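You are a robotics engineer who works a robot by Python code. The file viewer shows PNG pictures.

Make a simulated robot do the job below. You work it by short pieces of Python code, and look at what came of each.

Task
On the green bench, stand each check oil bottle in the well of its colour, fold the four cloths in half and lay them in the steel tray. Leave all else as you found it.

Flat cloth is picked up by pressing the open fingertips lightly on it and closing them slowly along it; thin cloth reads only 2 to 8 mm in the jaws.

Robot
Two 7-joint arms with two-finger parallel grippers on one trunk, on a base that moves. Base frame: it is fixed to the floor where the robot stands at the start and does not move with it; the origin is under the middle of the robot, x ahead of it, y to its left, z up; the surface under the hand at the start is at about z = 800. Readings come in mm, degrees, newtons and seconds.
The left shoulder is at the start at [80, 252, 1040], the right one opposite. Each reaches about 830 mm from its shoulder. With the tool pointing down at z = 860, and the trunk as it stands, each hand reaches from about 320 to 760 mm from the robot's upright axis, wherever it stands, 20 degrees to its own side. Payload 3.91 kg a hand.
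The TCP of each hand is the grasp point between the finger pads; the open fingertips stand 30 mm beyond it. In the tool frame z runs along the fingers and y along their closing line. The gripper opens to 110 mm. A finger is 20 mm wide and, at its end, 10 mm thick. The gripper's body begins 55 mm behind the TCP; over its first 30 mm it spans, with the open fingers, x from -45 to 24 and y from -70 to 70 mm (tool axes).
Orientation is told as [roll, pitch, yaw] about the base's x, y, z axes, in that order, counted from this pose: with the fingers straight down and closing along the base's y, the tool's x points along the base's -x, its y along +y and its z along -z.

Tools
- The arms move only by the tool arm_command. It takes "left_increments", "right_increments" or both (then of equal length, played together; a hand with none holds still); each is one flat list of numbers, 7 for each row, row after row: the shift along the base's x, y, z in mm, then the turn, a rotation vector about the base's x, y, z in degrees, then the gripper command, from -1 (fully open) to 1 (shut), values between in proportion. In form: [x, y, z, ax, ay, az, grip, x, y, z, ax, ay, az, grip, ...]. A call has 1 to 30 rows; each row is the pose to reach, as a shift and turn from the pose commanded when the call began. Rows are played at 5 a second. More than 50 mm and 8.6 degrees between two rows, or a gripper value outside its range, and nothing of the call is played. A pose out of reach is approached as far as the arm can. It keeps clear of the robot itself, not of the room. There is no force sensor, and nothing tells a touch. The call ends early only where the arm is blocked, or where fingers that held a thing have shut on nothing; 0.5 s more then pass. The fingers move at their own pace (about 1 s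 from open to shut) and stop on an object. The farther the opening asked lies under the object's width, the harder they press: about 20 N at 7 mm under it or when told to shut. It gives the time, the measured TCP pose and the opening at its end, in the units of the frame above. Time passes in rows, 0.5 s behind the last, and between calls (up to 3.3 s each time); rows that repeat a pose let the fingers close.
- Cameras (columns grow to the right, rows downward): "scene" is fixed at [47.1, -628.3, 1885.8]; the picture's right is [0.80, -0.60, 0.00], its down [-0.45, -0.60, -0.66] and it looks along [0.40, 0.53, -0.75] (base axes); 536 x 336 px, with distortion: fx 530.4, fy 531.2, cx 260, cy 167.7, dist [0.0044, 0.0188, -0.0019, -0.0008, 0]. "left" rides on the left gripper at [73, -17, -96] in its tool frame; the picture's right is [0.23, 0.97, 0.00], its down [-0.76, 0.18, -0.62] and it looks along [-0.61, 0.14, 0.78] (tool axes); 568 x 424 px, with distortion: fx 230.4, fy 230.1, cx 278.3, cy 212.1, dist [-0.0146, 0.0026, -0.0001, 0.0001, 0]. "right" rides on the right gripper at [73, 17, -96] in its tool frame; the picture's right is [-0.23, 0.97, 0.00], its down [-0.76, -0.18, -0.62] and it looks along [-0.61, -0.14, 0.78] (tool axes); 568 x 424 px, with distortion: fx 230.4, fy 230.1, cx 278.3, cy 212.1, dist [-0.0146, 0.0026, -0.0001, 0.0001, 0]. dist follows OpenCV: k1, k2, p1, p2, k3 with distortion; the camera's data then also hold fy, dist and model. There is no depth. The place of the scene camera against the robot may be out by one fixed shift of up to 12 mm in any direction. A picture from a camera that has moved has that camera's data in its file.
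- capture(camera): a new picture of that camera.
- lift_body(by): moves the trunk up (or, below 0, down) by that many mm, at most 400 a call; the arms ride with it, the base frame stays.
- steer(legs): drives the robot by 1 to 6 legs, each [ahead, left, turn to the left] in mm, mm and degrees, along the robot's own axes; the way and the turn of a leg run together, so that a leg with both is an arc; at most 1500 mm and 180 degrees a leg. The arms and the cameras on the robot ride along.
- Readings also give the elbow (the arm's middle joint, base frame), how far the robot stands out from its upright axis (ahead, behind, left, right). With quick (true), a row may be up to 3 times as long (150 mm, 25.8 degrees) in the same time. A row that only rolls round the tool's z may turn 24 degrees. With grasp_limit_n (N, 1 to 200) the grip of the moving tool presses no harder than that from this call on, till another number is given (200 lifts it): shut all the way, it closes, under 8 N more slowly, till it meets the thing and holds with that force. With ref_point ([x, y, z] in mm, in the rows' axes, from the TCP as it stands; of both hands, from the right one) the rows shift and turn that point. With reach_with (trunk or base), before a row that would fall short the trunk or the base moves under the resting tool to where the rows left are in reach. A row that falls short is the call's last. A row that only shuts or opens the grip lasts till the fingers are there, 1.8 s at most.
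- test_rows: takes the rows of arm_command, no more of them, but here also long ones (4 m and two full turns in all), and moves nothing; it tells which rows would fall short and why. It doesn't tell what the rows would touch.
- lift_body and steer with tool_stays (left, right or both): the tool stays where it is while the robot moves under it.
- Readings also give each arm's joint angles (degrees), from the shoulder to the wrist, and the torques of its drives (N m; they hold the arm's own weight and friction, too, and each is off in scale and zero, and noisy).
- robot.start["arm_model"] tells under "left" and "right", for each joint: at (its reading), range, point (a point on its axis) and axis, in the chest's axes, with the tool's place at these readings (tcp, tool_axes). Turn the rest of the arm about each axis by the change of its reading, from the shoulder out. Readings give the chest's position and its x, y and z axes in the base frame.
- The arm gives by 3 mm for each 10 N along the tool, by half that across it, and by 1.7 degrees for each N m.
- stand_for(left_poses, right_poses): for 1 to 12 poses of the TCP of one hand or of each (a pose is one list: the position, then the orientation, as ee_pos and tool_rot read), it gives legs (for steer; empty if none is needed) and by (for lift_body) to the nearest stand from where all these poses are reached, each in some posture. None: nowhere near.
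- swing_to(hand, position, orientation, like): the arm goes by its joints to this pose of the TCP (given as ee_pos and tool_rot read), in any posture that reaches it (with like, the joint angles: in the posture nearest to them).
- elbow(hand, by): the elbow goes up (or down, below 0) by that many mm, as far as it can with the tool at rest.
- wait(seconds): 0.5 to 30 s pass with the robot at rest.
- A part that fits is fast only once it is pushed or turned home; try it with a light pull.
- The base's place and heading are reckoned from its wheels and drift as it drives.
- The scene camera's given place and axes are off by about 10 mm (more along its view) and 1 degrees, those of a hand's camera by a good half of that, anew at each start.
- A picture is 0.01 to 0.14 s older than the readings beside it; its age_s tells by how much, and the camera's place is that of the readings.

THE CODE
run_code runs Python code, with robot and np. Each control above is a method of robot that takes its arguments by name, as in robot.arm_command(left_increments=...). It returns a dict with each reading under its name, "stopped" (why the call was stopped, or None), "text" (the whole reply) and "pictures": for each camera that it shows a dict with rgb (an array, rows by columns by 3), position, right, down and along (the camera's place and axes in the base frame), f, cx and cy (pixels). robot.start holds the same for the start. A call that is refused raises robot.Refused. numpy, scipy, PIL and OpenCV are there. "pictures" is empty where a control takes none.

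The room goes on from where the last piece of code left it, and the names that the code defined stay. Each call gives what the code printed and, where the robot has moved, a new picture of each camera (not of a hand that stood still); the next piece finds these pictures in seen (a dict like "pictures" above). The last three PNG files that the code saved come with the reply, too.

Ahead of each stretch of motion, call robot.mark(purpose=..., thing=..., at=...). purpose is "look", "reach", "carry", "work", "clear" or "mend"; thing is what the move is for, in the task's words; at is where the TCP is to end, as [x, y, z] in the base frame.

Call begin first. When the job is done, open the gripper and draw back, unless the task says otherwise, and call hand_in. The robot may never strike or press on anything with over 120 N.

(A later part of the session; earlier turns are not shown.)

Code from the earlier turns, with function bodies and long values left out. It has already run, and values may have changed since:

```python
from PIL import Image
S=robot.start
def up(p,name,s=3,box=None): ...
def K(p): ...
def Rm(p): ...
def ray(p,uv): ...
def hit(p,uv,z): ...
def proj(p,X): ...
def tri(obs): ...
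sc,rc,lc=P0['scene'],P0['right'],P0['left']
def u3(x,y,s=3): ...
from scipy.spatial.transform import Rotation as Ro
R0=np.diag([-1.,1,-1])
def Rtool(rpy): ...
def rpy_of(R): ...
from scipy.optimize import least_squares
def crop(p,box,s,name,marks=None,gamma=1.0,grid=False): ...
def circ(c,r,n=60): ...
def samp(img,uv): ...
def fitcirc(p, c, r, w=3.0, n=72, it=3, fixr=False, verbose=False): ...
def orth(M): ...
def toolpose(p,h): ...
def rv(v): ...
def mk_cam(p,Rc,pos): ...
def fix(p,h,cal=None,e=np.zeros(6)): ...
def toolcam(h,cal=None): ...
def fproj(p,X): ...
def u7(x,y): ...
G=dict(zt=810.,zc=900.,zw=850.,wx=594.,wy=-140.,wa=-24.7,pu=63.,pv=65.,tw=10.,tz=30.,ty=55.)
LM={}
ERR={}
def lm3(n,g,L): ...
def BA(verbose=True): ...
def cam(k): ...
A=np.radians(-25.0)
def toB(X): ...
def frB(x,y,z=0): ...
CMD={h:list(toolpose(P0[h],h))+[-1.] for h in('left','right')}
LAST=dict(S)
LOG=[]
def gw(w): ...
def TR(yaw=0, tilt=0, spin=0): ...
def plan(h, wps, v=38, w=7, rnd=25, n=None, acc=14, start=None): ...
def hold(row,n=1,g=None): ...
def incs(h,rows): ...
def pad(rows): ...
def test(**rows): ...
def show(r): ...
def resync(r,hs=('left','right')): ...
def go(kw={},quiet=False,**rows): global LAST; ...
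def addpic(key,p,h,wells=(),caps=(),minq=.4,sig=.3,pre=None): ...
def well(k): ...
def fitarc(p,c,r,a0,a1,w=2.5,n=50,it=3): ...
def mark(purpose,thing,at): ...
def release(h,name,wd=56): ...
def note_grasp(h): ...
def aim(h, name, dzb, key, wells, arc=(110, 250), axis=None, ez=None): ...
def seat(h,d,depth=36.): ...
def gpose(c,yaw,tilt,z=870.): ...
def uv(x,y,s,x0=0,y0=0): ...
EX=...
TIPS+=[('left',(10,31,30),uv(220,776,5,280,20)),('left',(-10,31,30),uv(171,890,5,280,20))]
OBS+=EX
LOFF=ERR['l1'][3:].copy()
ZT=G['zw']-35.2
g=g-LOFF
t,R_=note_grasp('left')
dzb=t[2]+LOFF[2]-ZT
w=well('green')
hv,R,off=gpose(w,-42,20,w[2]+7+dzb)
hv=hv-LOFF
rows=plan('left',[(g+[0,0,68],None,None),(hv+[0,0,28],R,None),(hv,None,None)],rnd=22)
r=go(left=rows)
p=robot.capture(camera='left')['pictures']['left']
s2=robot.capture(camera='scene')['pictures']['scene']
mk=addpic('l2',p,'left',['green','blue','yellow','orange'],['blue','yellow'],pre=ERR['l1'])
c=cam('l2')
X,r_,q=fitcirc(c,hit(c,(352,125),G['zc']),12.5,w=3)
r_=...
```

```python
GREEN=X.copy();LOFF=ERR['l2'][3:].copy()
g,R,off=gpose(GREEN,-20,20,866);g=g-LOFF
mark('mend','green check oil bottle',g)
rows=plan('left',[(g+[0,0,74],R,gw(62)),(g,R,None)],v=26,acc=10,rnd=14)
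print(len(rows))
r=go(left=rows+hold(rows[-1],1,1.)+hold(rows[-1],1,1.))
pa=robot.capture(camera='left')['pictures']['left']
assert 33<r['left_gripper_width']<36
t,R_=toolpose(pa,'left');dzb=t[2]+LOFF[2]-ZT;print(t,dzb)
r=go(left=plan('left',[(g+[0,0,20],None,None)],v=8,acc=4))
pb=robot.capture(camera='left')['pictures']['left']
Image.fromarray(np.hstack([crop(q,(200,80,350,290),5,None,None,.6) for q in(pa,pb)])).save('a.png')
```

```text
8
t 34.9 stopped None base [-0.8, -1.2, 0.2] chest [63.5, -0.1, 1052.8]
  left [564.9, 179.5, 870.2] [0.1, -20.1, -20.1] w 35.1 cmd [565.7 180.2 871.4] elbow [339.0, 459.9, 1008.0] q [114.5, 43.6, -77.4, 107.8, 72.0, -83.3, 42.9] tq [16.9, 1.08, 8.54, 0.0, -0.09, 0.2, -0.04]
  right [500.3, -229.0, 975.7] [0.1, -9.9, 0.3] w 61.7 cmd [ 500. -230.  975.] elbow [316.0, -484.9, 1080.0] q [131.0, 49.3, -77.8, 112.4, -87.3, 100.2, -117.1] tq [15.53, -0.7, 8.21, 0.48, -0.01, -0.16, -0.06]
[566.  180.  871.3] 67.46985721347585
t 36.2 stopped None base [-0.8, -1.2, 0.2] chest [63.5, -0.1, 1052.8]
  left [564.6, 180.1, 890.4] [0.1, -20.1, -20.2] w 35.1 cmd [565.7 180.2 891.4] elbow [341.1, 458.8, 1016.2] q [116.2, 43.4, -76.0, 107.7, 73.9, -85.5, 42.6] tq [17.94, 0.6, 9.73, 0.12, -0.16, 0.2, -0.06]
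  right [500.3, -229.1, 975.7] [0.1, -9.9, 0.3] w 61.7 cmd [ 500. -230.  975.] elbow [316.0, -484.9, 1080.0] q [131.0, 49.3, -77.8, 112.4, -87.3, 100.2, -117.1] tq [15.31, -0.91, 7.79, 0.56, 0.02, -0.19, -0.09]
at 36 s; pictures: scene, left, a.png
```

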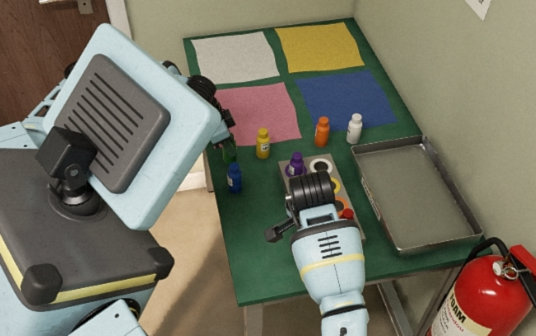

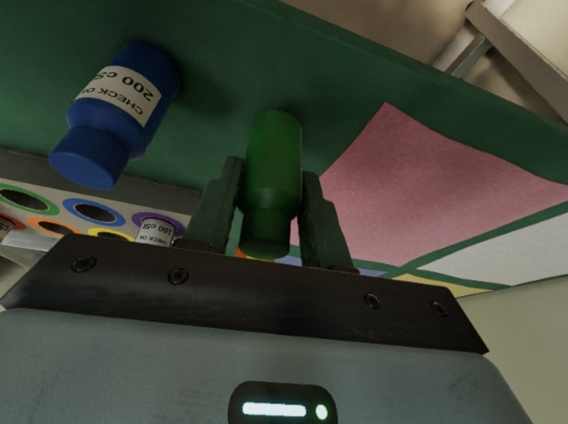

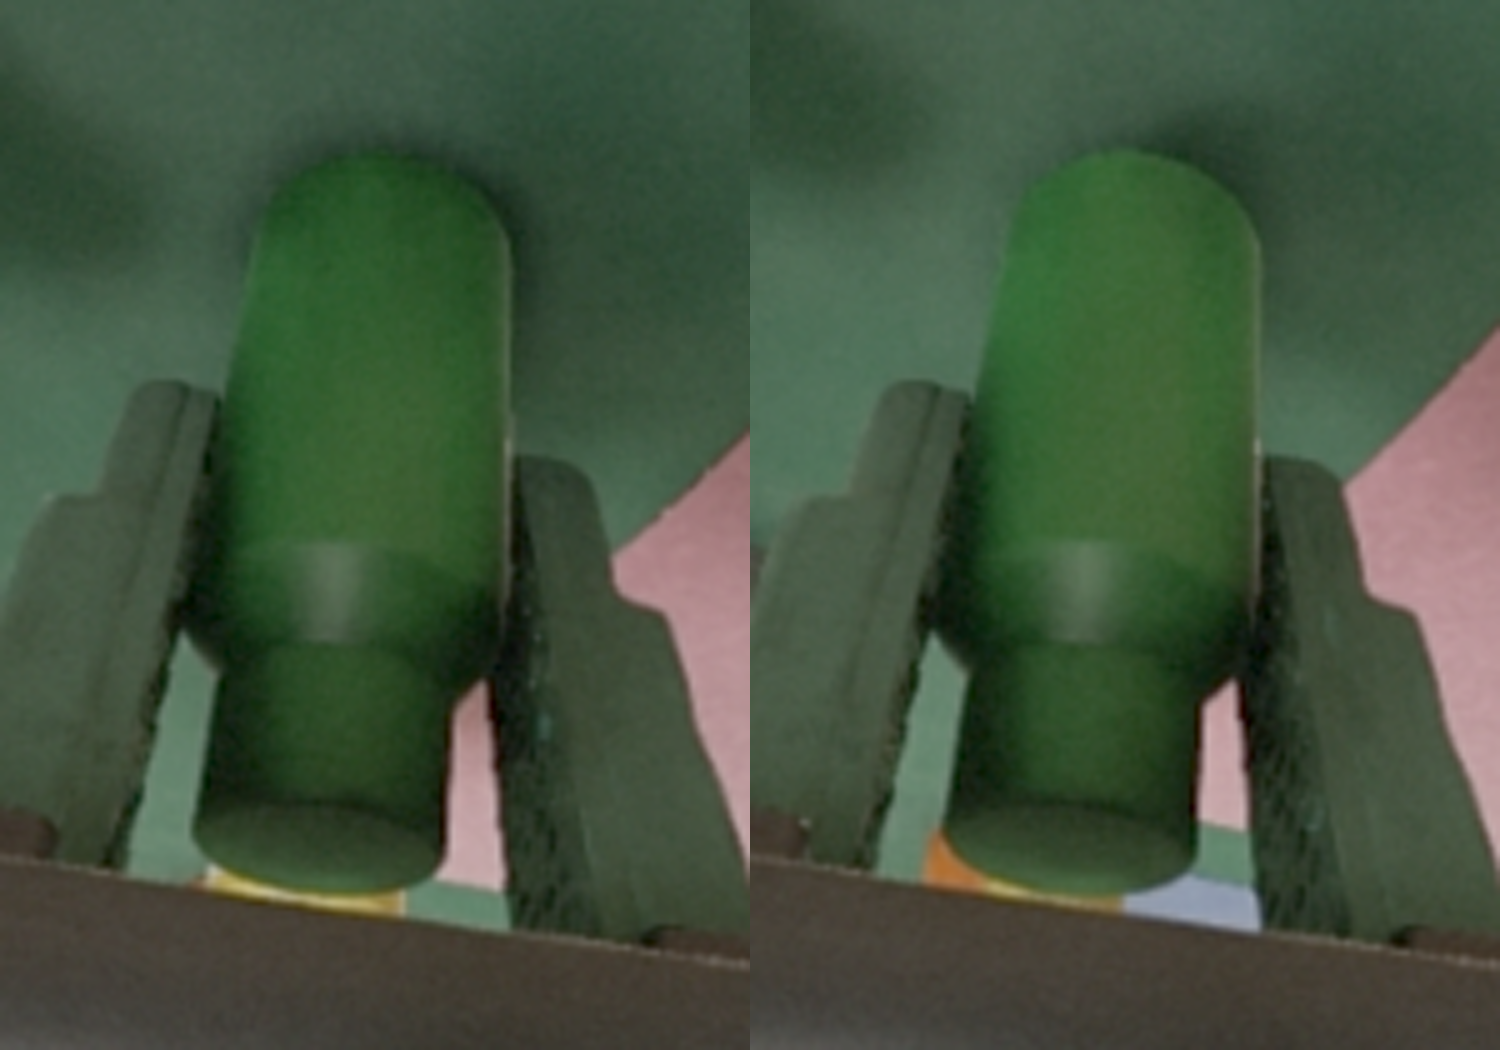

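```python
w=well('green');hv,R,off=gpose(w,-42,20,w[2]+7+dzb);hv=hv-LOFF;p0=CMD['left'][0].copy()
rows=plan('left',[(p0+[6,-8,36],None,None),([596,95,hv[2]+20],TR(-28,20),None),(hv+[0,6,17],R,None),(hv,None,None)],rnd=16,v=28,acc=7)
print(len(rows),test(left=rows))
mark('carry','green check oil bottle',hv-[0,0,37]);r=go(left=rows)
def aim(h,name,dzb,key,wells,arc=(110,250),axis=None,pre=None):
    p=robot.capture(camera=h)['pictures'][h]
    addpic(key,p,h,wells,[],pre=pre);BA(False)
    addpic(key,p,h,wells,[],pre=ERR[key]);BA(False)
    c=cam(key);t,R=toolpose(p,h);t=t+ERR[key][3:];w=well(name)
    b0=t+(axis if axis is not None else np.zeros(3))+[0,0,-dzb]
    bot,q=fitarc(c,b0,17.5,*arc,w=1.8)
    print('tcp',t,'bot-b0',bot-b0,round(q,2),'well-bot',w-bot,'well-b0',w-b0,'err',ERR[key])
    u=proj(c,w)[0]
    crop(p,(u[0]-60,max(0,u[1]-50),u[0]+60,u[1]+160),6,'a.png',[proj(c,circ(bot,17.5)),proj(c,circ(w,29.3)),proj(c,circ(w,19)),proj(c,circ(b0+[0,0,88.6],12.5))],.6)
    return w-bot,w-b0
d=aim('left','green',dzb,'l3',['green','blue','yellow'],arc=(68,208),axis=off,pre=ERR['l2'])
```

```text
16 every row is in reach
t 39.7 stopped None base [-0.8, -1.2, 0.2] chest [63.6, -0.1, 1052.6]
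  left [615.7, -87.9, 912.3] [0.1, -20.1, -42.1] w 35.1 cmd [617.  -86.8 913.6] elbow [413.0, 218.0, 1037.9] q [121.8, -0.9, -77.6, 65.0, 75.3, -82.0, 22.8] tq [20.95, 0.68, 8.43, 1.01, -0.12, 0.27, 0.05]
  right [500.3, -229.0, 975.7] [0.1, -9.9, 0.3] w 61.7 cmd [ 500. -230.  975.] elbow [316.0, -485.0, 1079.0] q [131.1, 49.3, -77.7, 112.4, -87.3, 100.2, -117.1] tq [15.63, -0.33, 8.07, 0.37, -0.01, -0.2, -0.08]
w green [-2.4 -1.6  0. ] 29.3 0.76
w blue [-2.4 -1.5  0. ] 29.3 1.0
w yellow [-2.6 -1.5  0. ] 29.4 0.83
w green [-0.  -0.1  0. ] 29.4 0.78
w blue [-0.   0.1  0. ] 29.4 1.0
w yellow [-0.1 -0.1  0. ] 29.5 0.85
tcp [620.5 -80.  908.5] bot-b0 [ 0.7 -0.7  0. ] 0.72 well-bot [-2.7 -0.3 -7.3] well-b0 [-2.1 -1.  -7.3] err [ 0.2 -0.2 -0.   3.5  7.5 -5.1]
at 40 s; pictures: scene, left, a.png
```

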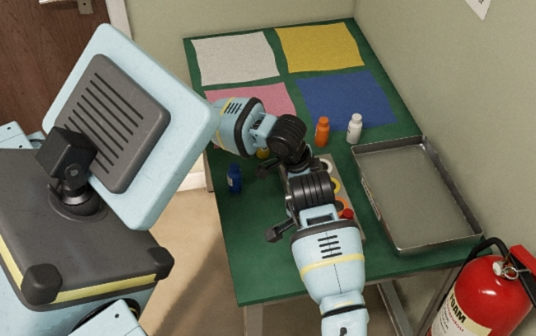

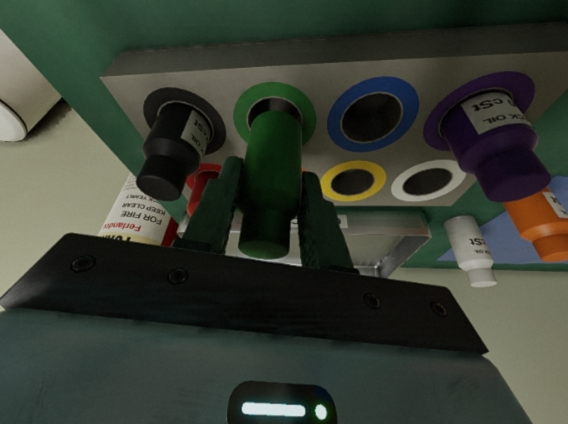

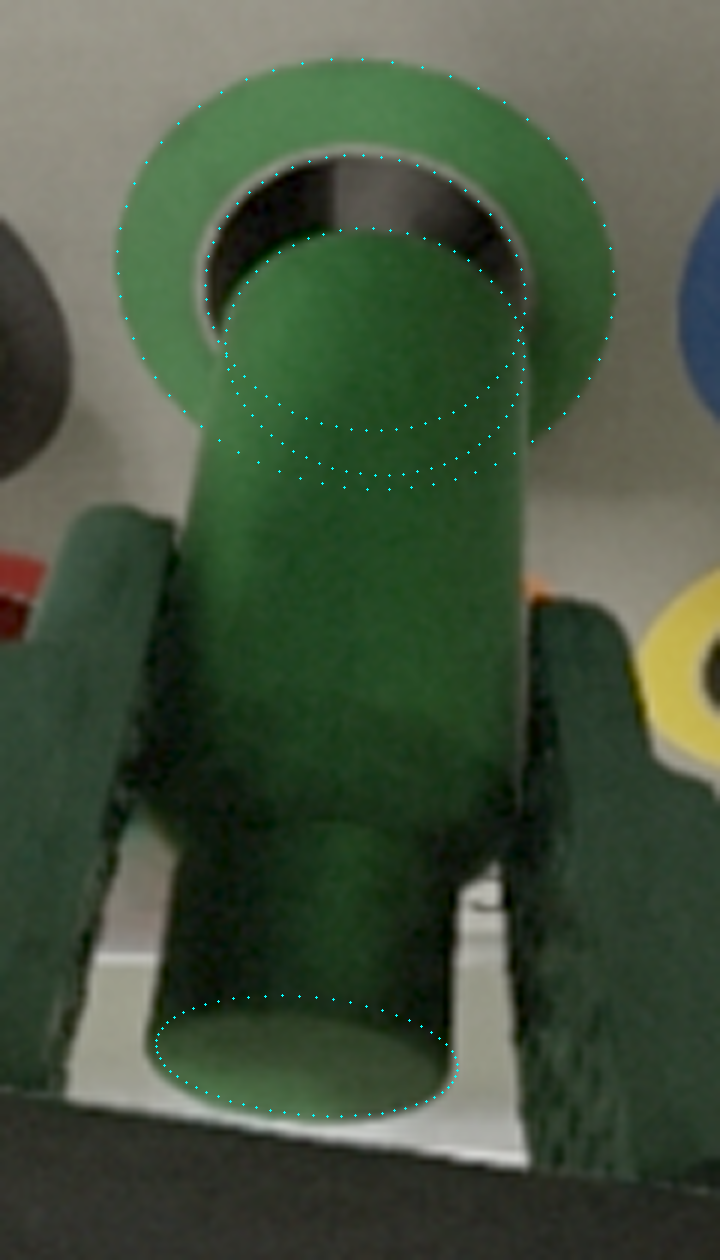

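```python
dd=(d[0]+d[1])/2;p0=CMD['left'][0].copy()
def seat(h,d,depth=36.):
    p0=CMD[h][0].copy();d=np.array([d[0],d[1],0]);R=CMD[h][1];z0=LAST[h+'_ee_pos'][2]
    rows=[(p0+d+[0,0,-f*(depth+.7)],R,1.) for f in(.03,.10,.2,.33,.55,.8,.95,1)]
    r=go({},True,**{h:rows});sunk=z0-r[h+'_ee_pos'][2];print('sunk',round(sunk,1),'of',round(depth,1),r[h+'_ee_pos'],r[h+'_gripper_width'])
    assert sunk>depth-3.5
seat('left',dd,37.3)
release('left','green',50)
LOFF=np.array([1.8,6.2,-5.3]);ZT=G['zw']-35.2
g,R,off=gpose(LM['c_blue'],-28,20,867);g=g-LOFF;p0=CMD['left'][0].copy()
mark('reach','blue check oil bottle',g)
rows=plan('left',[(p0+[0,0,76],None,gw(50)),(g+[0,0,80],R,gw(62)),(g,None,None)],v=40,rnd=20)
print(len(rows),test(left=rows))
r=go(left=rows+hold(rows[-1],2,1.))
```

```text
sunk 36.6 of 37.3 [613.3, -87.7, 875.7] 35.1
12 every row is in reach
t 45.9 stopped None base [-0.8, -1.2, 0.2] chest [63.6, -0.2, 1052.4]
  left [525.1, 102.5, 871.5] [0.0, -20.0, -27.8] w 35.0 cmd [526.7 102.8 872.3] elbow [366.1, 419.9, 1002.0] q [114.3, 35.3, -77.5, 112.6, 70.9, -86.0, 47.7] tq [16.0, 1.11, 8.8, 0.71, -0.15, 0.22, -0.06]
  right [500.3, -229.1, 975.7] [0.1, -9.9, 0.3] w 61.7 cmd [ 500. -230.  975.] elbow [315.9, -485.0, 1079.0] q [131.1, 49.3, -77.7, 112.4, -87.3, 100.2, -117.1] tq [15.6, -0.71, 8.3, 0.33, -0.03, -0.15, -0.07]
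at 46 s; pictures: scene, left
```

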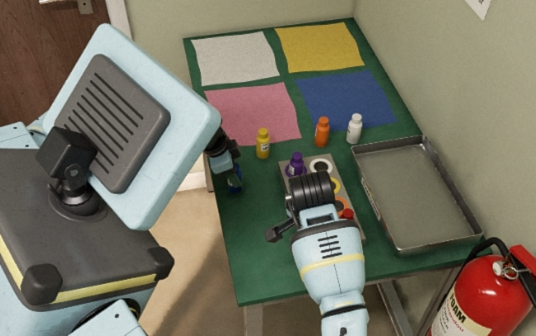

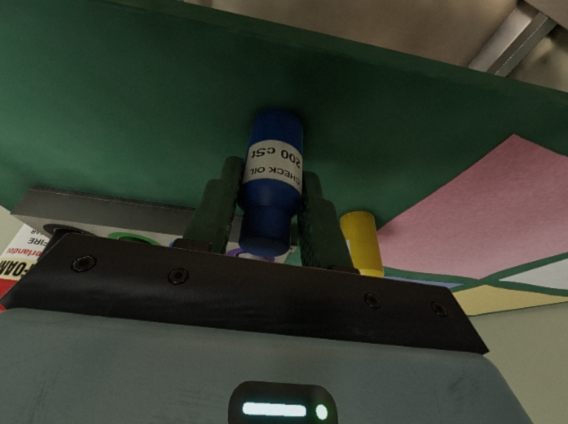

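```python
t,R_=note_grasp('left');dzb=t[2]+LOFF[2]-ZT;print(t,dzb)
LOFF=np.array([3.3,7.2,-5.1])
w=well('blue');hv,R,off=gpose(w,-42,20,w[2]+6+dzb);hv=hv-LOFF;p0=CMD['left'][0].copy()
rows=plan('left',[(p0+[0,0,58],None,None),(hv+[-3,3,17],R,None),(hv,None,None)],rnd=18,v=28,acc=7)
print(len(rows),test(left=rows))
mark('carry','blue check oil bottle',hv-[0,0,36]);r=go(left=rows)
d=aim('left','blue',dzb,'l4',['green','blue','yellow','white'],arc=(68,208),axis=off,pre=ERR['l3'])
```

```text
[526.4 102.8 872.7] 68.88300433020743
13 every row is in reach
t 48.9 stopped None base [-0.8, -1.2, 0.2] chest [63.7, -0.2, 1052.3]
  left [641.6, -29.2, 912.6] [-0.1, -19.8, -41.9] w 34.9 cmd [643.1 -28.4 913.7] elbow [413.9, 259.3, 1036.1] q [121.3, 6.1, -76.6, 66.4, 76.9, -82.2, 17.2] tq [21.07, 1.06, 7.88, 1.15, -0.04, 0.25, -0.04]
  right [500.3, -229.0, 975.7] [0.1, -9.9, 0.3] w 61.7 cmd [ 500. -230.  975.] elbow [315.9, -485.0, 1079.0] q [131.1, 49.3, -77.7, 112.4, -87.3, 100.2, -117.1] tq [15.36, -0.36, 8.1, 0.56, 0.0, -0.18, -0.07]
w green [ 0.5 -0.6  0. ] 29.5 0.76
w blue [ 0.6 -0.3  0. ] 29.5 0.83
w yellow [ 0.2 -2.   0. ] 28.2 0.26
w white [0.8 0.3 0. ] 30.0 0.49
w green [-0.1 -0.   0. ] 29.3 0.79
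w blue [ 0.  -0.1  0. ] 29.3 0.81
w yellow [-0.9 -0.8  0. ] 28.9 0.28
w white [-0.1 -0.7  0. ] 29.4 0.64
tcp [646.4 -21.3 908.6] bot-b0 [ 0.3 -0.3  0. ] 0.9 well-bot [-0.3  0.5 -5.9] well-b0 [-0.   0.1 -5.9] err [ 0.2 -0.2  0.   3.2  7.6 -5.3]
at 49 s; pictures: scene, left, a.png
```

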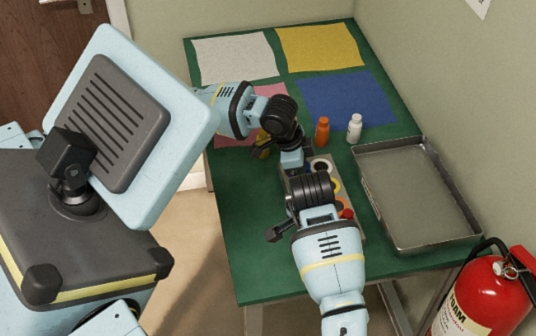

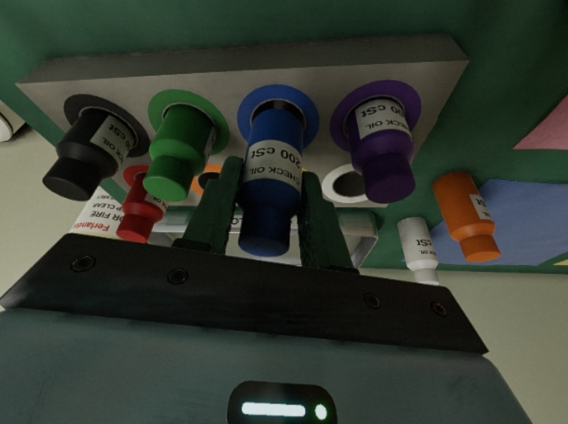

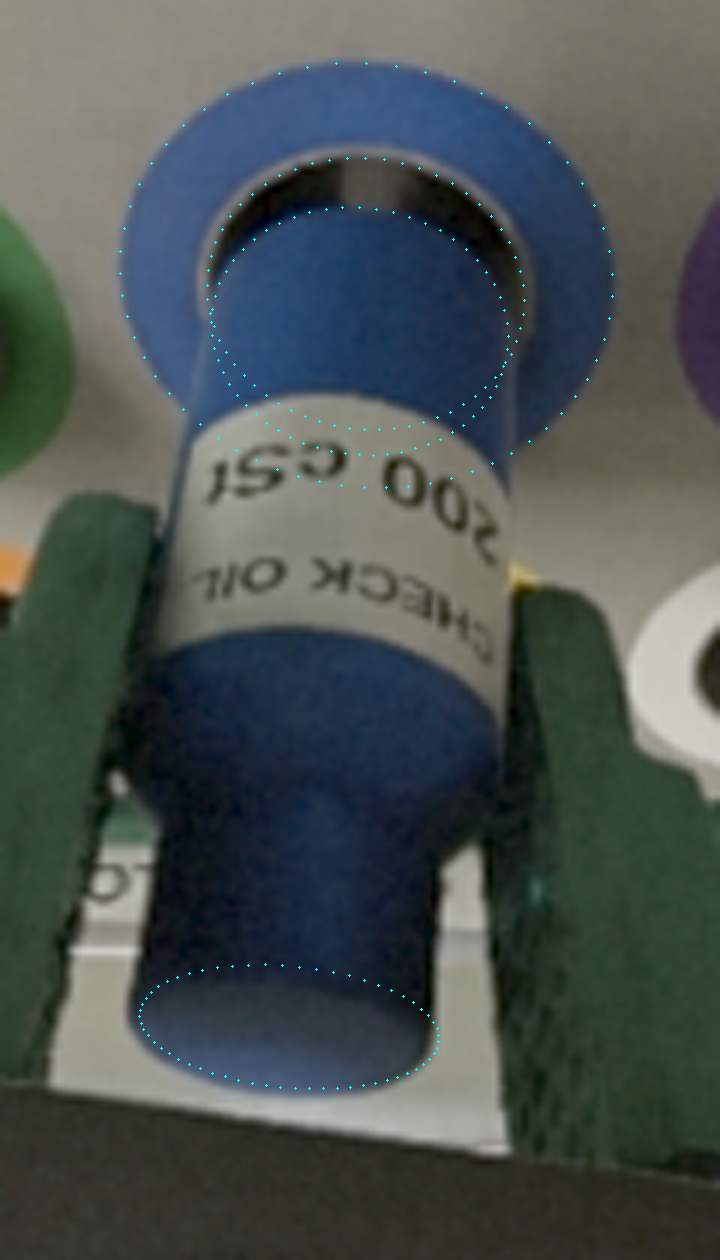

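```python
seat('left',(d[0]+d[1])/2,35.9)
release('left','blue',50)
p0=CMD['left'][0].copy()
rows=plan('left',[(p0+[0,0,76],None,gw(50)),([450,190,975],TR(-100,0),gw(62))],v=42,rnd=20)
print(len(rows),test(left=rows))
mark('clear','blue check oil bottle',[450,190,975])
r=go(left=rows)
```

```text
sunk 35.3 of 35.9 [641.7, -28.6, 877.3] 34.9
14 every row is in reach
t 54.7 stopped None base [-0.8, -1.2, 0.2] chest [63.7, -0.3, 1052.3]
  left [448.8, 189.0, 973.6] [0.1, -0.1, -99.9] w 61.9 cmd [450. 190. 975.] elbow [334.1, 465.1, 1085.9] q [132.0, 44.7, -78.1, 115.4, 103.5, -103.3, -26.9] tq [15.02, 0.11, 8.21, -1.39, 0.06, -0.03, 0.1]
  right [500.3, -229.2, 975.8] [0.1, -9.9, 0.3] w 61.7 cmd [ 500. -230.  975.] elbow [315.9, -485.0, 1079.0] q [131.1, 49.3, -77.7, 112.4, -87.3, 100.2, -117.1] tq [15.78, -1.12, 8.13, 0.43, -0.01, -0.19, -0.07]
at 55 s; pictures: scene, left
```

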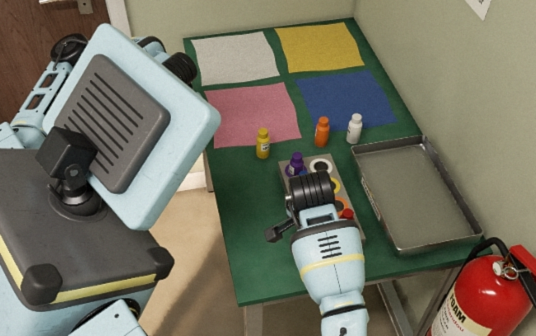

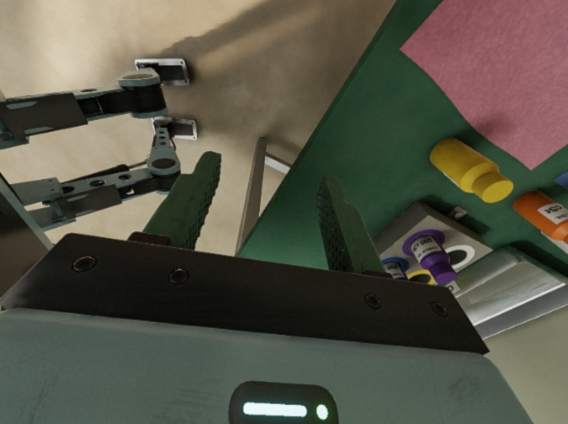

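```python
pl=seen['left'];c=fix(pl,'left',None,ERR['l1'])
print(c['position'])
crop(pl,(0,20,320,300),5,'a.png',None,.7,True)
for n,q in dict(Ltoe1=(184,59),Ltoe2=(190,84),Lheel=(135,59),Rtoe1=(195,120),Rtoe2=(197,139),Rheel=(152,118),leg=(263,138)).items(): print(n,hit(c,q,10))
def hity(p,q,y):
    o,d=ray(p,q);return o+d*(y-o[1])/d[1]
for y in(100,125,150):
    print(y,'Lknee',hity(c,(145,90),y),hity(c,(166,103),y),'Rknee',hity(c,(163,170),-y),hity(c,(181,172),-y))
print('pelvis',[hity(c,q,y) for q in[(2,177),(54,246)] for y in(0,60,120)])
for x in range(680,780,10):
    r=robot.test_rows(right_increments=list(np.array([x,-200,830])-CMD['right'][0])+[0,10,0,0])
    print(x,r['text'][:260])
```

```text
[ 450.4  268.6 1066.2]
Ltoe1 [108.4 167.7  10. ]
Ltoe2 [115.9  82.4  10. ]
Lheel [-78.8 159.4  10. ]
Rtoe1 [112.2 -60.2  10. ]
Rtoe2 [ 107.  -146.7   10. ]
Rheel [-75.4 -59.7  10. ]
leg [ 414.1 -128.4   10. ]
100 Lknee [ 42.9 100.  243.5] [162.8 100.  389.7] Rknee [ 108.7 -100.   400.9] [ 168.4 -100.   409.6]
125 Lknee [103.4 125.  365.4] [205.4 125.  490. ] Rknee [  85.5 -125.   355.8] [ 149.3 -125.   365.1]
150 Lknee [163.8 150.  487.4] [248.  150.  590.3] Rknee [  62.3 -150.   310.7] [ 130.2 -150.   320.5]
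pelvis [array([-114.8,    0. ,  636.5]), array([ 11.5,  60. , 732.4]), array([137.7, 120. , 828.4]), array([130.6,   0. , 825.6]), array([202.1,  60. , 879.3]), array([273.5, 120. , 933.1])]
680 every row is in reach
690 every row is in reach
700 every row is in reach
710 every row is in reach
720 every row is in reach
730 right hand would fall short: row 1 (row 1: the arm is stretched; short by 10.0 mm and 0.0 degrees; the last pose is in reach with the trunk moved by -50.0 mm; with reach_with the robot looks for a place from which the rows are in reach)
740 right hand would fall short: row 1 (row 1: joint 7 at its end (1 is at the shoulder); short by 20.0 mm and 1.0 degrees; the last pose is in reach with the trunk moved by -150.0 mm; with reach_with the robot looks for a place from which the rows are in reach)
750 right hand would fall short: row 1 (row 1: the arm is stretched; short by 31.0 mm and 1.0 degrees; no clear posture reaches the last pose from here; it does with the base 100.0 mm ahead and 0.0 to the left; it does with the tool turned by [0.0, -30.0, 0.0] deg
760 right hand would fall short: row 1 (row 1: the arm is stretched; short by 40.0 mm and 1.0 degrees; no clear posture reaches the last pose from here; it does with the base 100.0 mm ahead and 0.0 to the left; it does with the tool turned by [0.0, -30.0, 0.0] deg
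770 right hand would fall short: row 1 (row 1: the arm is stretched; short by 50.0 mm and 1.0 degrees; no clear posture reaches the last pose from here; it does with the base 100.0 mm ahead and 0.0 to the left; with reach_with the robot looks for a place from whic
at 55 s; pictures: scene, a.png
```

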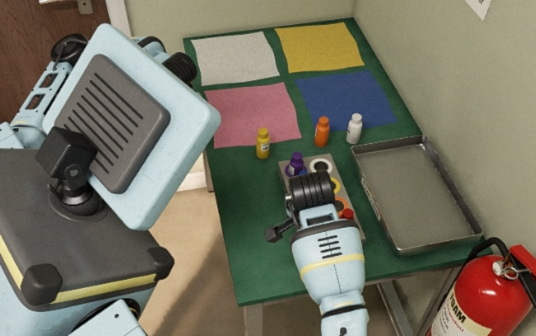

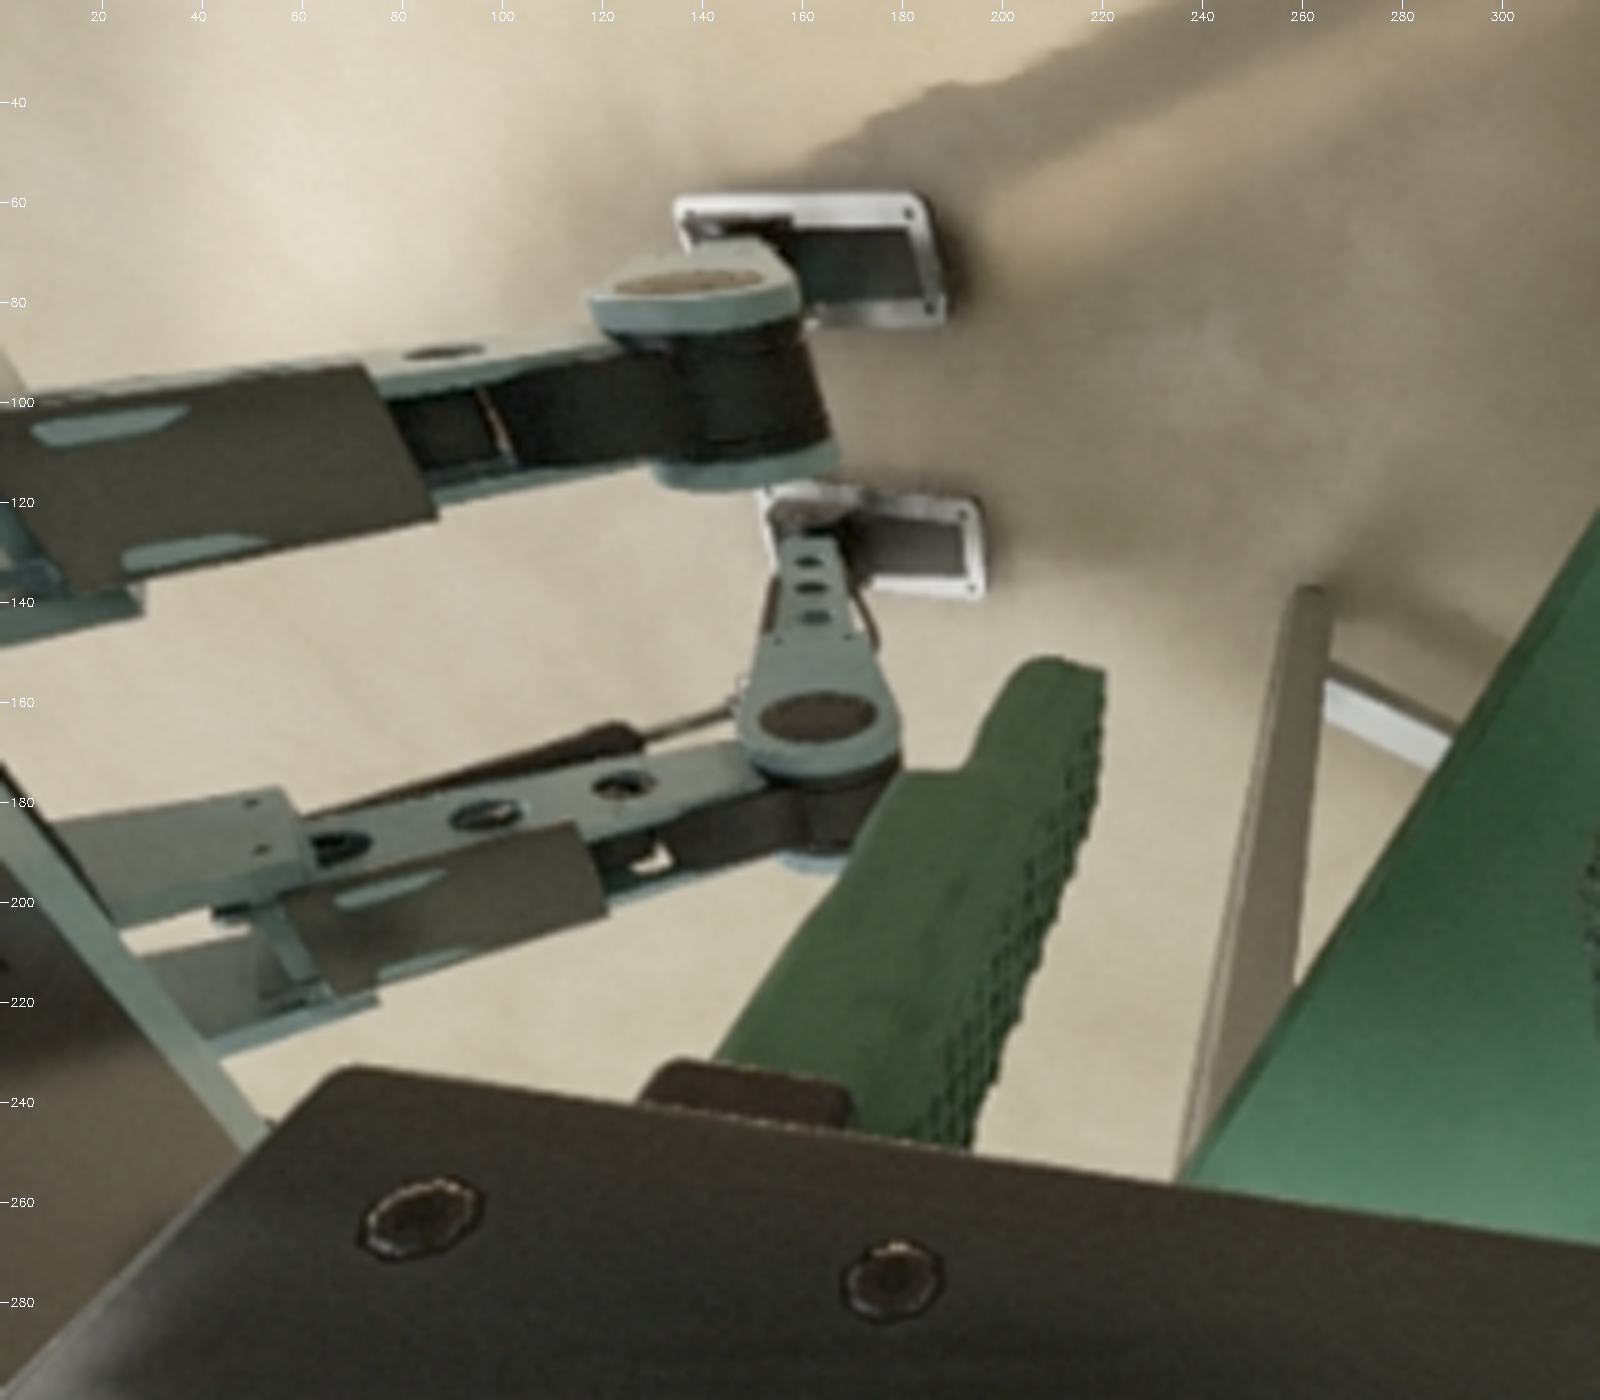

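```python
AM=S['arm_model'];CH=np.array([63.7,0,1052.]);CA=np.array(S['chest axes']).T
def fk(h,q):
    m=AM[h];Rr=np.eye(3);t=np.zeros(3);pts=[]
    for i in range(7):
        a=np.array(m['axis'][i]);p=np.array(m['point'][i]);pts.append(Rr@p+t)
        Ri=rv(a/np.linalg.norm(a)*(q[i]-m['at'][i]));t=t+Rr@(p-Ri@p);Rr=Rr@Ri
    return CH+CA@(Rr@np.array(m['tcp'])+t),CA@Rr@np.array(m['tool_axes']).T,CH+np.array(pts)@CA.T
def ik(h,p,R,q0=None,wq=.02):
    q0=np.array(LAST[h+'_joint angles'] if q0 is None else q0,float);rg=np.array(AM[h]['range'])
    def f(q):
        t,Rr,_=fk(h,q);return np.r_[t-p,3*Ro.from_matrix(Rr@R.T).as_rotvec(degrees=True),wq*(q-q0)*[1,1,3,.3,1,1,.1]]
    s=least_squares(f,np.clip(q0,rg[:,0]+.1,rg[:,1]-.1),bounds=(rg[:,0],rg[:,1]));t,Rr,pts=fk(h,s.x)
    return s.x,np.linalg.norm(s.fun[:6]),pts[3],np.linalg.norm(pts[5]-pts[1])
def TB(yaw=0,tilt=0,spin=0,lean=0): # bench-frame tool attitude; lean>0: top towards +Y'
    return rv([0,0,yaw])@rv([0,-tilt,0])@rv([-lean,0,0])@rv([0,0,spin])@R0
TASK=[('pinkL','left',(155,705,828),TB(0,0,-90)),('pinkR','right',(155,495,828),TB(0,0,-90)),
('blueL','left',(440,697,828),TB(0,0,-90)),('blueR','right',(440,495,828),TB(0,0,-90)),
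('whiteDrag','left',(150,775,828),TB(0,0,-90)),('yelDrag','left',(437,775,828),TB(0,0,-90)),
('trayL','left',(540,315,950),TB(0,25,-90)),('trayR','right',(540,105,950),TB(0,25,-90)),
('upL','left',(155,705,1000),TB(0,10,-90)),('upR','right',(155,495,1000),TB(0,10,-90)),
('whiteB','left',(407,432,870),TB(-15,15)),('whiteBR','right',(407,432,870),TB(30,20)),('yelB','right',(150,430,870),TB(30,0))]
def evalstand(X,Y,hd,tasks=TASK):
    Rz=rv([0,0,hd]);o=np.array([X,Y,0]);print('stand',X,Y,hd)
    for n,h,p,R in tasks:
        q0={'left':[118,35,-77,100,75,-88,-30],'right':[122,20,-84,95,-92,95,-30]}[h]
        q,e,el,dist=ik(h,Rz.T@(np.array(p)-o),Rz.T@R,q0)
        print('  %-10s err %4.1f d %3d'%(n,e,dist),'elbow',(Rz@el+o).round(),'q',q.round())
for st in[(-190,290,0),(-190,330,0),(-220,400,10)]: evalstand(*st)
s_=fix(sc,'scene')
for y in(-130,-150,-170):
    print(y,[(CA.T@(hity(s_,q,y)-CH)).round() for q in[(163,262),(42,285)]])
```

```text
stand -190 290 0
  pinkL      err  0.0 d 311 elbow [-101.  876. 1044.] q [107.  94. -78. 133.  87. -85. -51.]
  pinkR      err  0.0 d 528 elbow [185. 189. 995.] q [ 114.  -22.  -87.   80. -100.   95.   11.]
  blueL      err  0.0 d 571 elbow [ 139.  763. 1007.] q [114.  46. -77.  65.  82. -93. -72.]
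  blueR      err 57.4 d 631 elbow [ 185.  196. 1025.] q [120. -23. -90.  32. -94.  74. -35.]
  whiteDrag  err  0.0 d 349 elbow [-140.  874. 1056.] q [106. 101. -79. 125.  89. -83. -65.]
  yelDrag    err  0.0 d 594 elbow [ 128.  775. 1011.] q [115.  49. -77.  55.  82. -92. -85.]
  trayL      err  0.0 d 618 elbow [ 221.  503. 1068.] q [127.  -2. -78.  42.  66. -83. -47.]
  trayR      err  0.0 d 578 elbow [ 207.  -65. 1072.] q [ 129.   23.  -84.   62. -105.   80.  -50.]
  upL        err  0.0 d 318 elbow [ -97.  876. 1053.] q [ 140.   92.  -75.  131.  105. -106.  -49.]
  upR        err  0.0 d 532 elbow [ 166.  192. 1152.] q [144. -22. -81.  79. -81.  97.  12.]
  whiteB     err  0.0 d 479 elbow [ 185.  695. 1008.] q [116.  32. -77.  94.  74. -88.  45.]
  whiteBR    err  0.0 d 585 elbow [ 213.  124. 1031.] q [ 121.  -10.  -85.   60. -107.   78. -140.]
  yelB       err  0.0 d 470 elbow [ 212.  129. 1029.] q [ 121.  -11.  -85.   97.  -92.   96. -103.]
stand -190 330 0
  pinkL      err  0.0 d 292 elbow [ -71.  914. 1036.] q [107.  89. -78. 137.  86. -87. -42.]
  pinkR      err  0.0 d 494 elbow [201. 191. 991.] q [114. -15. -87.  90. -99.  96.  14.]
  blueL      err  0.0 d 561 elbow [ 147.  793. 1004.] q [114.  44. -77.  69.  81. -93. -66.]
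  blueR      err 37.3 d 635 elbow [ 185.  236. 1027.] q [121. -23. -90.  28. -93.  79. -39.]
  whiteDrag  err  0.0 d 324 elbow [-123.  916. 1051.] q [106.  98. -79. 130.  88. -84. -57.]
  yelDrag    err  0.0 d 580 elbow [ 131.  812. 1009.] q [114.  49. -77.  62.  82. -93. -78.]
  trayL      err  0.0 d 634 elbow [ 210.  490. 1074.] q [128. -11. -78.  30.  66. -81. -49.]
  trayR      err  0.0 d 575 elbow [ 198.  -50. 1071.] q [ 128.   28.  -84.   64. -105.   79.  -54.]
  upL        err  0.0 d 300 elbow [ -69.  913. 1062.] q [ 141.   87.  -75.  135.  107. -105.  -40.]
  upR        err  0.0 d 498 elbow [ 182.  194. 1155.] q [144. -15. -80.  89. -80.  97.  16.]
  whiteB     err  0.0 d 488 elbow [ 199.  704. 1007.] q [116.  27. -78.  92.  72. -89.  48.]
  whiteBR    err  0.0 d 561 elbow [ 222.  120. 1029.] q [ 121.   -2.  -85.   69. -108.   79. -138.]
  yelB       err  0.0 d 437 elbow [ 220.  131. 1028.] q [ 121.   -4.  -85.  105.  -91.   96. -101.]
stand -220 400 10
  pinkL      err  0.0 d 343 elbow [-27. 953. 995.] q [109.  56. -78. 126.  84. -95. -31.]
  pinkR      err  0.0 d 415 elbow [232. 197. 991.] q [114.  10. -86. 110. -97.  96.  20.]
  blueL      err  0.0 d 625 elbow [ 136.  751. 1013.] q [117.  11. -77.  37.  77. -92. -74.]
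  blueR      err  0.0 d 630 elbow [ 215.  284. 1022.] q [120.  -6. -85.  33. -97.  90. -41.]
  whiteDrag  err  0.0 d 353 elbow [ -82.  978. 1007.] q [109.  67. -78. 124.  85. -92. -43.]
  yelDrag    err  0.0 d 632 elbow [ 128.  777. 1016.] q [118.  15. -77.  32.  77. -92. -84.]
  trayL      err 72.3 d 635 elbow [ 131.  558. 1071.] q [129. -23. -90.  28.  76. -59. -46.]
  trayR      err  0.0 d 565 elbow [ 182.  -17. 1065.] q [ 128.   48.  -83.   67. -103.   79.  -61.]
  upL        err  0.0 d 342 elbow [ -33.  955. 1093.] q [ 136.   57.  -75.  127.  102. -101.  -28.]
  upR        err  0.0 d 421 elbow [ 216.  203. 1152.] q [142.   8. -81. 109. -78.  98.  22.]
  whiteB     err  0.0 d 586 elbow [ 149.  667. 1017.] q [118.  -4. -78.  59.  70. -86.  37.]
  whiteBR    err  0.0 d 505 elbow [ 233.  115. 1026.] q [ 120.   24.  -84.   87. -107.   80. -136.]
  yelB       err  0.0 d 362 elbow [ 235.  135. 1030.] q [121.  20. -84. 122. -89.  96. -98.]
-130 [array([ 126., -130.,   88.]), array([ -96., -130.,   87.])]
-150 [array([ 102., -150.,  112.]), array([-111., -150.,  110.])]
-170 [array([  79., -170.,  136.]), array([-125., -170.,  134.])]
at 55 s; pictures: none, as the robot has not moved
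```

```python
def leg_to(Xb,Yb,hd,cur):
    # cur: (x,y,heading) of the robot in the world frame of the landmarks
    D=rv([0,0,-cur[2]])@(frB(Xb,Yb)-[cur[0],cur[1],0]);th=np.degrees(A)+hd-cur[2]
    k=np.sinc(np.radians(th)/2/np.pi);v=rv([0,0,-th/2])@D/k
    return [round(float(v[0]),1),round(float(v[1]),1),round(float(th),2)]
def sync():
    out={}
    for h in('left','right'):
        out[h]=robot.capture(camera=h)['pictures'][h];CMD[h][0],CMD[h][1]=toolpose(out[h],h)
    return out
leg=leg_to(-180,310,0,(0,0,0));print(leg,frB(-180,310))
mark('reach','orange check oil bottle',[LM['c_orange'][0],LM['c_orange'][1],870])
r=robot.steer(legs=[leg]);LAST=r;pp=sync();show(r);print(r['text'][-400:])
```

```text
[269.0, 255.3, -25.0] [315.3 189.5   0. ]
t 57.4 stopped None base [321.7, 197.6, -24.5] chest [380.5, 169.9, 1052.4]
  left [809.3, 183.3, 973.3] [0.0, -0.1, -124.2] w 61.9 cmd [810.2 183.6 974.5] elbow [817.9, 482.0, 1085.9] q [132.0, 44.7, -78.0, 115.5, 103.5, -103.3, -26.8] tq [15.1, -0.6, 8.31, -1.27, -0.06, -0.06, 0.05]
  right [683.0, -219.0, 975.7] [0.1, -9.8, -24.1] w 61.7 cmd [ 683.4 -219.9  975. ] elbow [409.0, -375.9, 1079.0] q [131.1, 49.3, -77.7, 112.4, -87.3, 100.2, -117.1] tq [15.38, -0.42, 8.18, 0.55, 0.03, -0.15, -0.07]
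7, 112.4, -87.3, 100.2, -117.1]
right_joint torques: [15.38, -0.42, 8.18, 0.55, 0.03, -0.15, -0.07]
right_elbow: [409.0, -375.9, 1079.0]
trunk travel left (down, up): [-303.0, 212.0]
robot x, y, heading: [321.7, 197.6, -24.5]
stands out: [540.0, 320.0, 540.0, 560.0]
chest position: [380.5, 169.9, 1052.4]
chest axes: [[0.7591, -0.3451, -0.5519], [0.4137, 0.9104, -0.0002], [0.5026, -0.2282, 0.8339]]
at 57 s; pictures: scene, right, left
```

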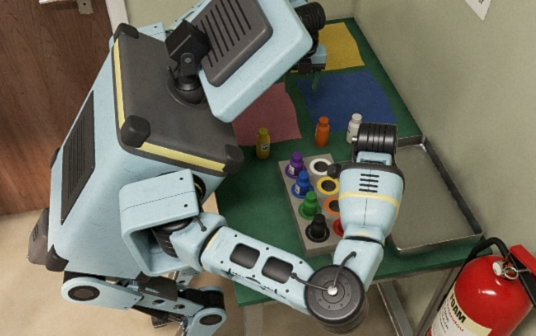

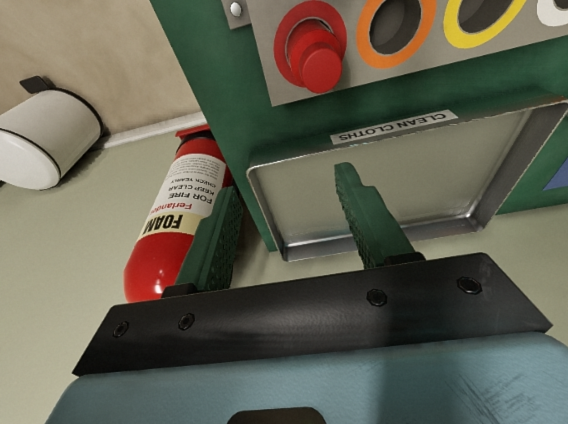

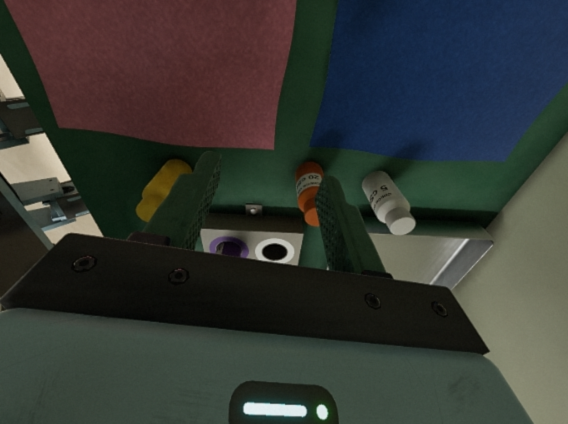

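```python
def LMW(n): return well(n[2:]) if n[:2]=='w_' else LM[n]
def loc(h,p,obs,e0=None,sig=(.2,.2,1.5,20,20,2.5)):
    e0=np.zeros(6) if e0 is None else np.array(e0,float)
    def f(e):
        c=fix(p,h,None,e);return np.concatenate([(fproj(c,X)[0]-q)/s for X,q,s in obs]+[(e-e0)/sig])
    s=least_squares(f,e0,loss='soft_l1');res=s.fun[:-6].reshape(-1,2)*np.array([o[2] for o in obs])[:,None]
    with np.printoptions(precision=2): print(h,'e',s.x,'res',res.T)
    return s.x
def ringobs(h,p,e,ks,w=3.5,minq=.35):
    c=fix(p,h,None,e);o=[]
    for k in ks:
        X,r_,q=fitcirc(c,well(k),29.4,w=w,fixr=True);print(' ring',k,X-well(k),round(q,2))
        if q>minq: o.append((well(k),proj(c,X)[0],.3))
    return o
pr,pl=pp['right'],pp['left']
eR=loc('right',pr,[(LM['k_fr'],(272,106),1),(well('orange'),(395,27),2),(well('red'),(310,46),2)])
eR=loc('right',pr,ringobs('right',pr,eR,['orange','red','yellow'])+[(LM['k_fr'],(272,106),1)])
eL0=np.r_[.25,-.1,0,2,6,-5.2]
eL=loc('left',pl,[(well('white'),(274.5,251),.7),(LM['t_pink_nr'],(58,127),1),(LM['t_pink_fr'],(274,149.5),1),(LM['k_fl'],(303,233),1),(LM['k_nl'],(201,228),1)],eL0)
cR=fix(pr,'right',None,eR);cL=fix(pl,'left',None,eL)
mk=[proj(cL,circ(LM['c_'+k],12.5,20)) for k in('orange','white','yellow')]+[proj(cL,circ(np.r_[LM['c_'+k][:2],ZT],17.5,20)) for k in('orange','white','yellow')]+[proj(cL,circ(well(k),29.4,30)) for k in('white','purple')]
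crop(pl,(30,100,530,290),3,'a.png',mk,.6,True)
crop(pr,(230,0,568,280),4,'b.png',[proj(cR,circ(well(k),29.4,30)) for k in('white','red','orange','yellow')],.8,True)
```

```text
right e [-0.    0.    0.2  -7.44 -3.47 -0.46] res [[-0.02 -0.16  0.18]
 [-0.35 -0.66  2.61]]
 ring orange [-0.9 -0.1  0. ] 0.64
 ring red [-0.5 -0.2  0. ] 0.69
 ring yellow [-1.2  0.   0. ] 0.5
right e [ 0.01  0.   -0.13 -7.31 -3.38 -0.31] res [[ 0.    0.01 -0.   -0.21]
 [ 0.14 -0.04 -0.07 -0.43]]
left e [ 0.21 -0.07  0.28 -0.89  0.09 -0.6 ] res [[ 0.07  0.    0.45  0.27 -1.66]
 [ 0.38  0.19 -0.21 -0.3  -0.02]]
at 57 s; pictures: a.png, b.png
```

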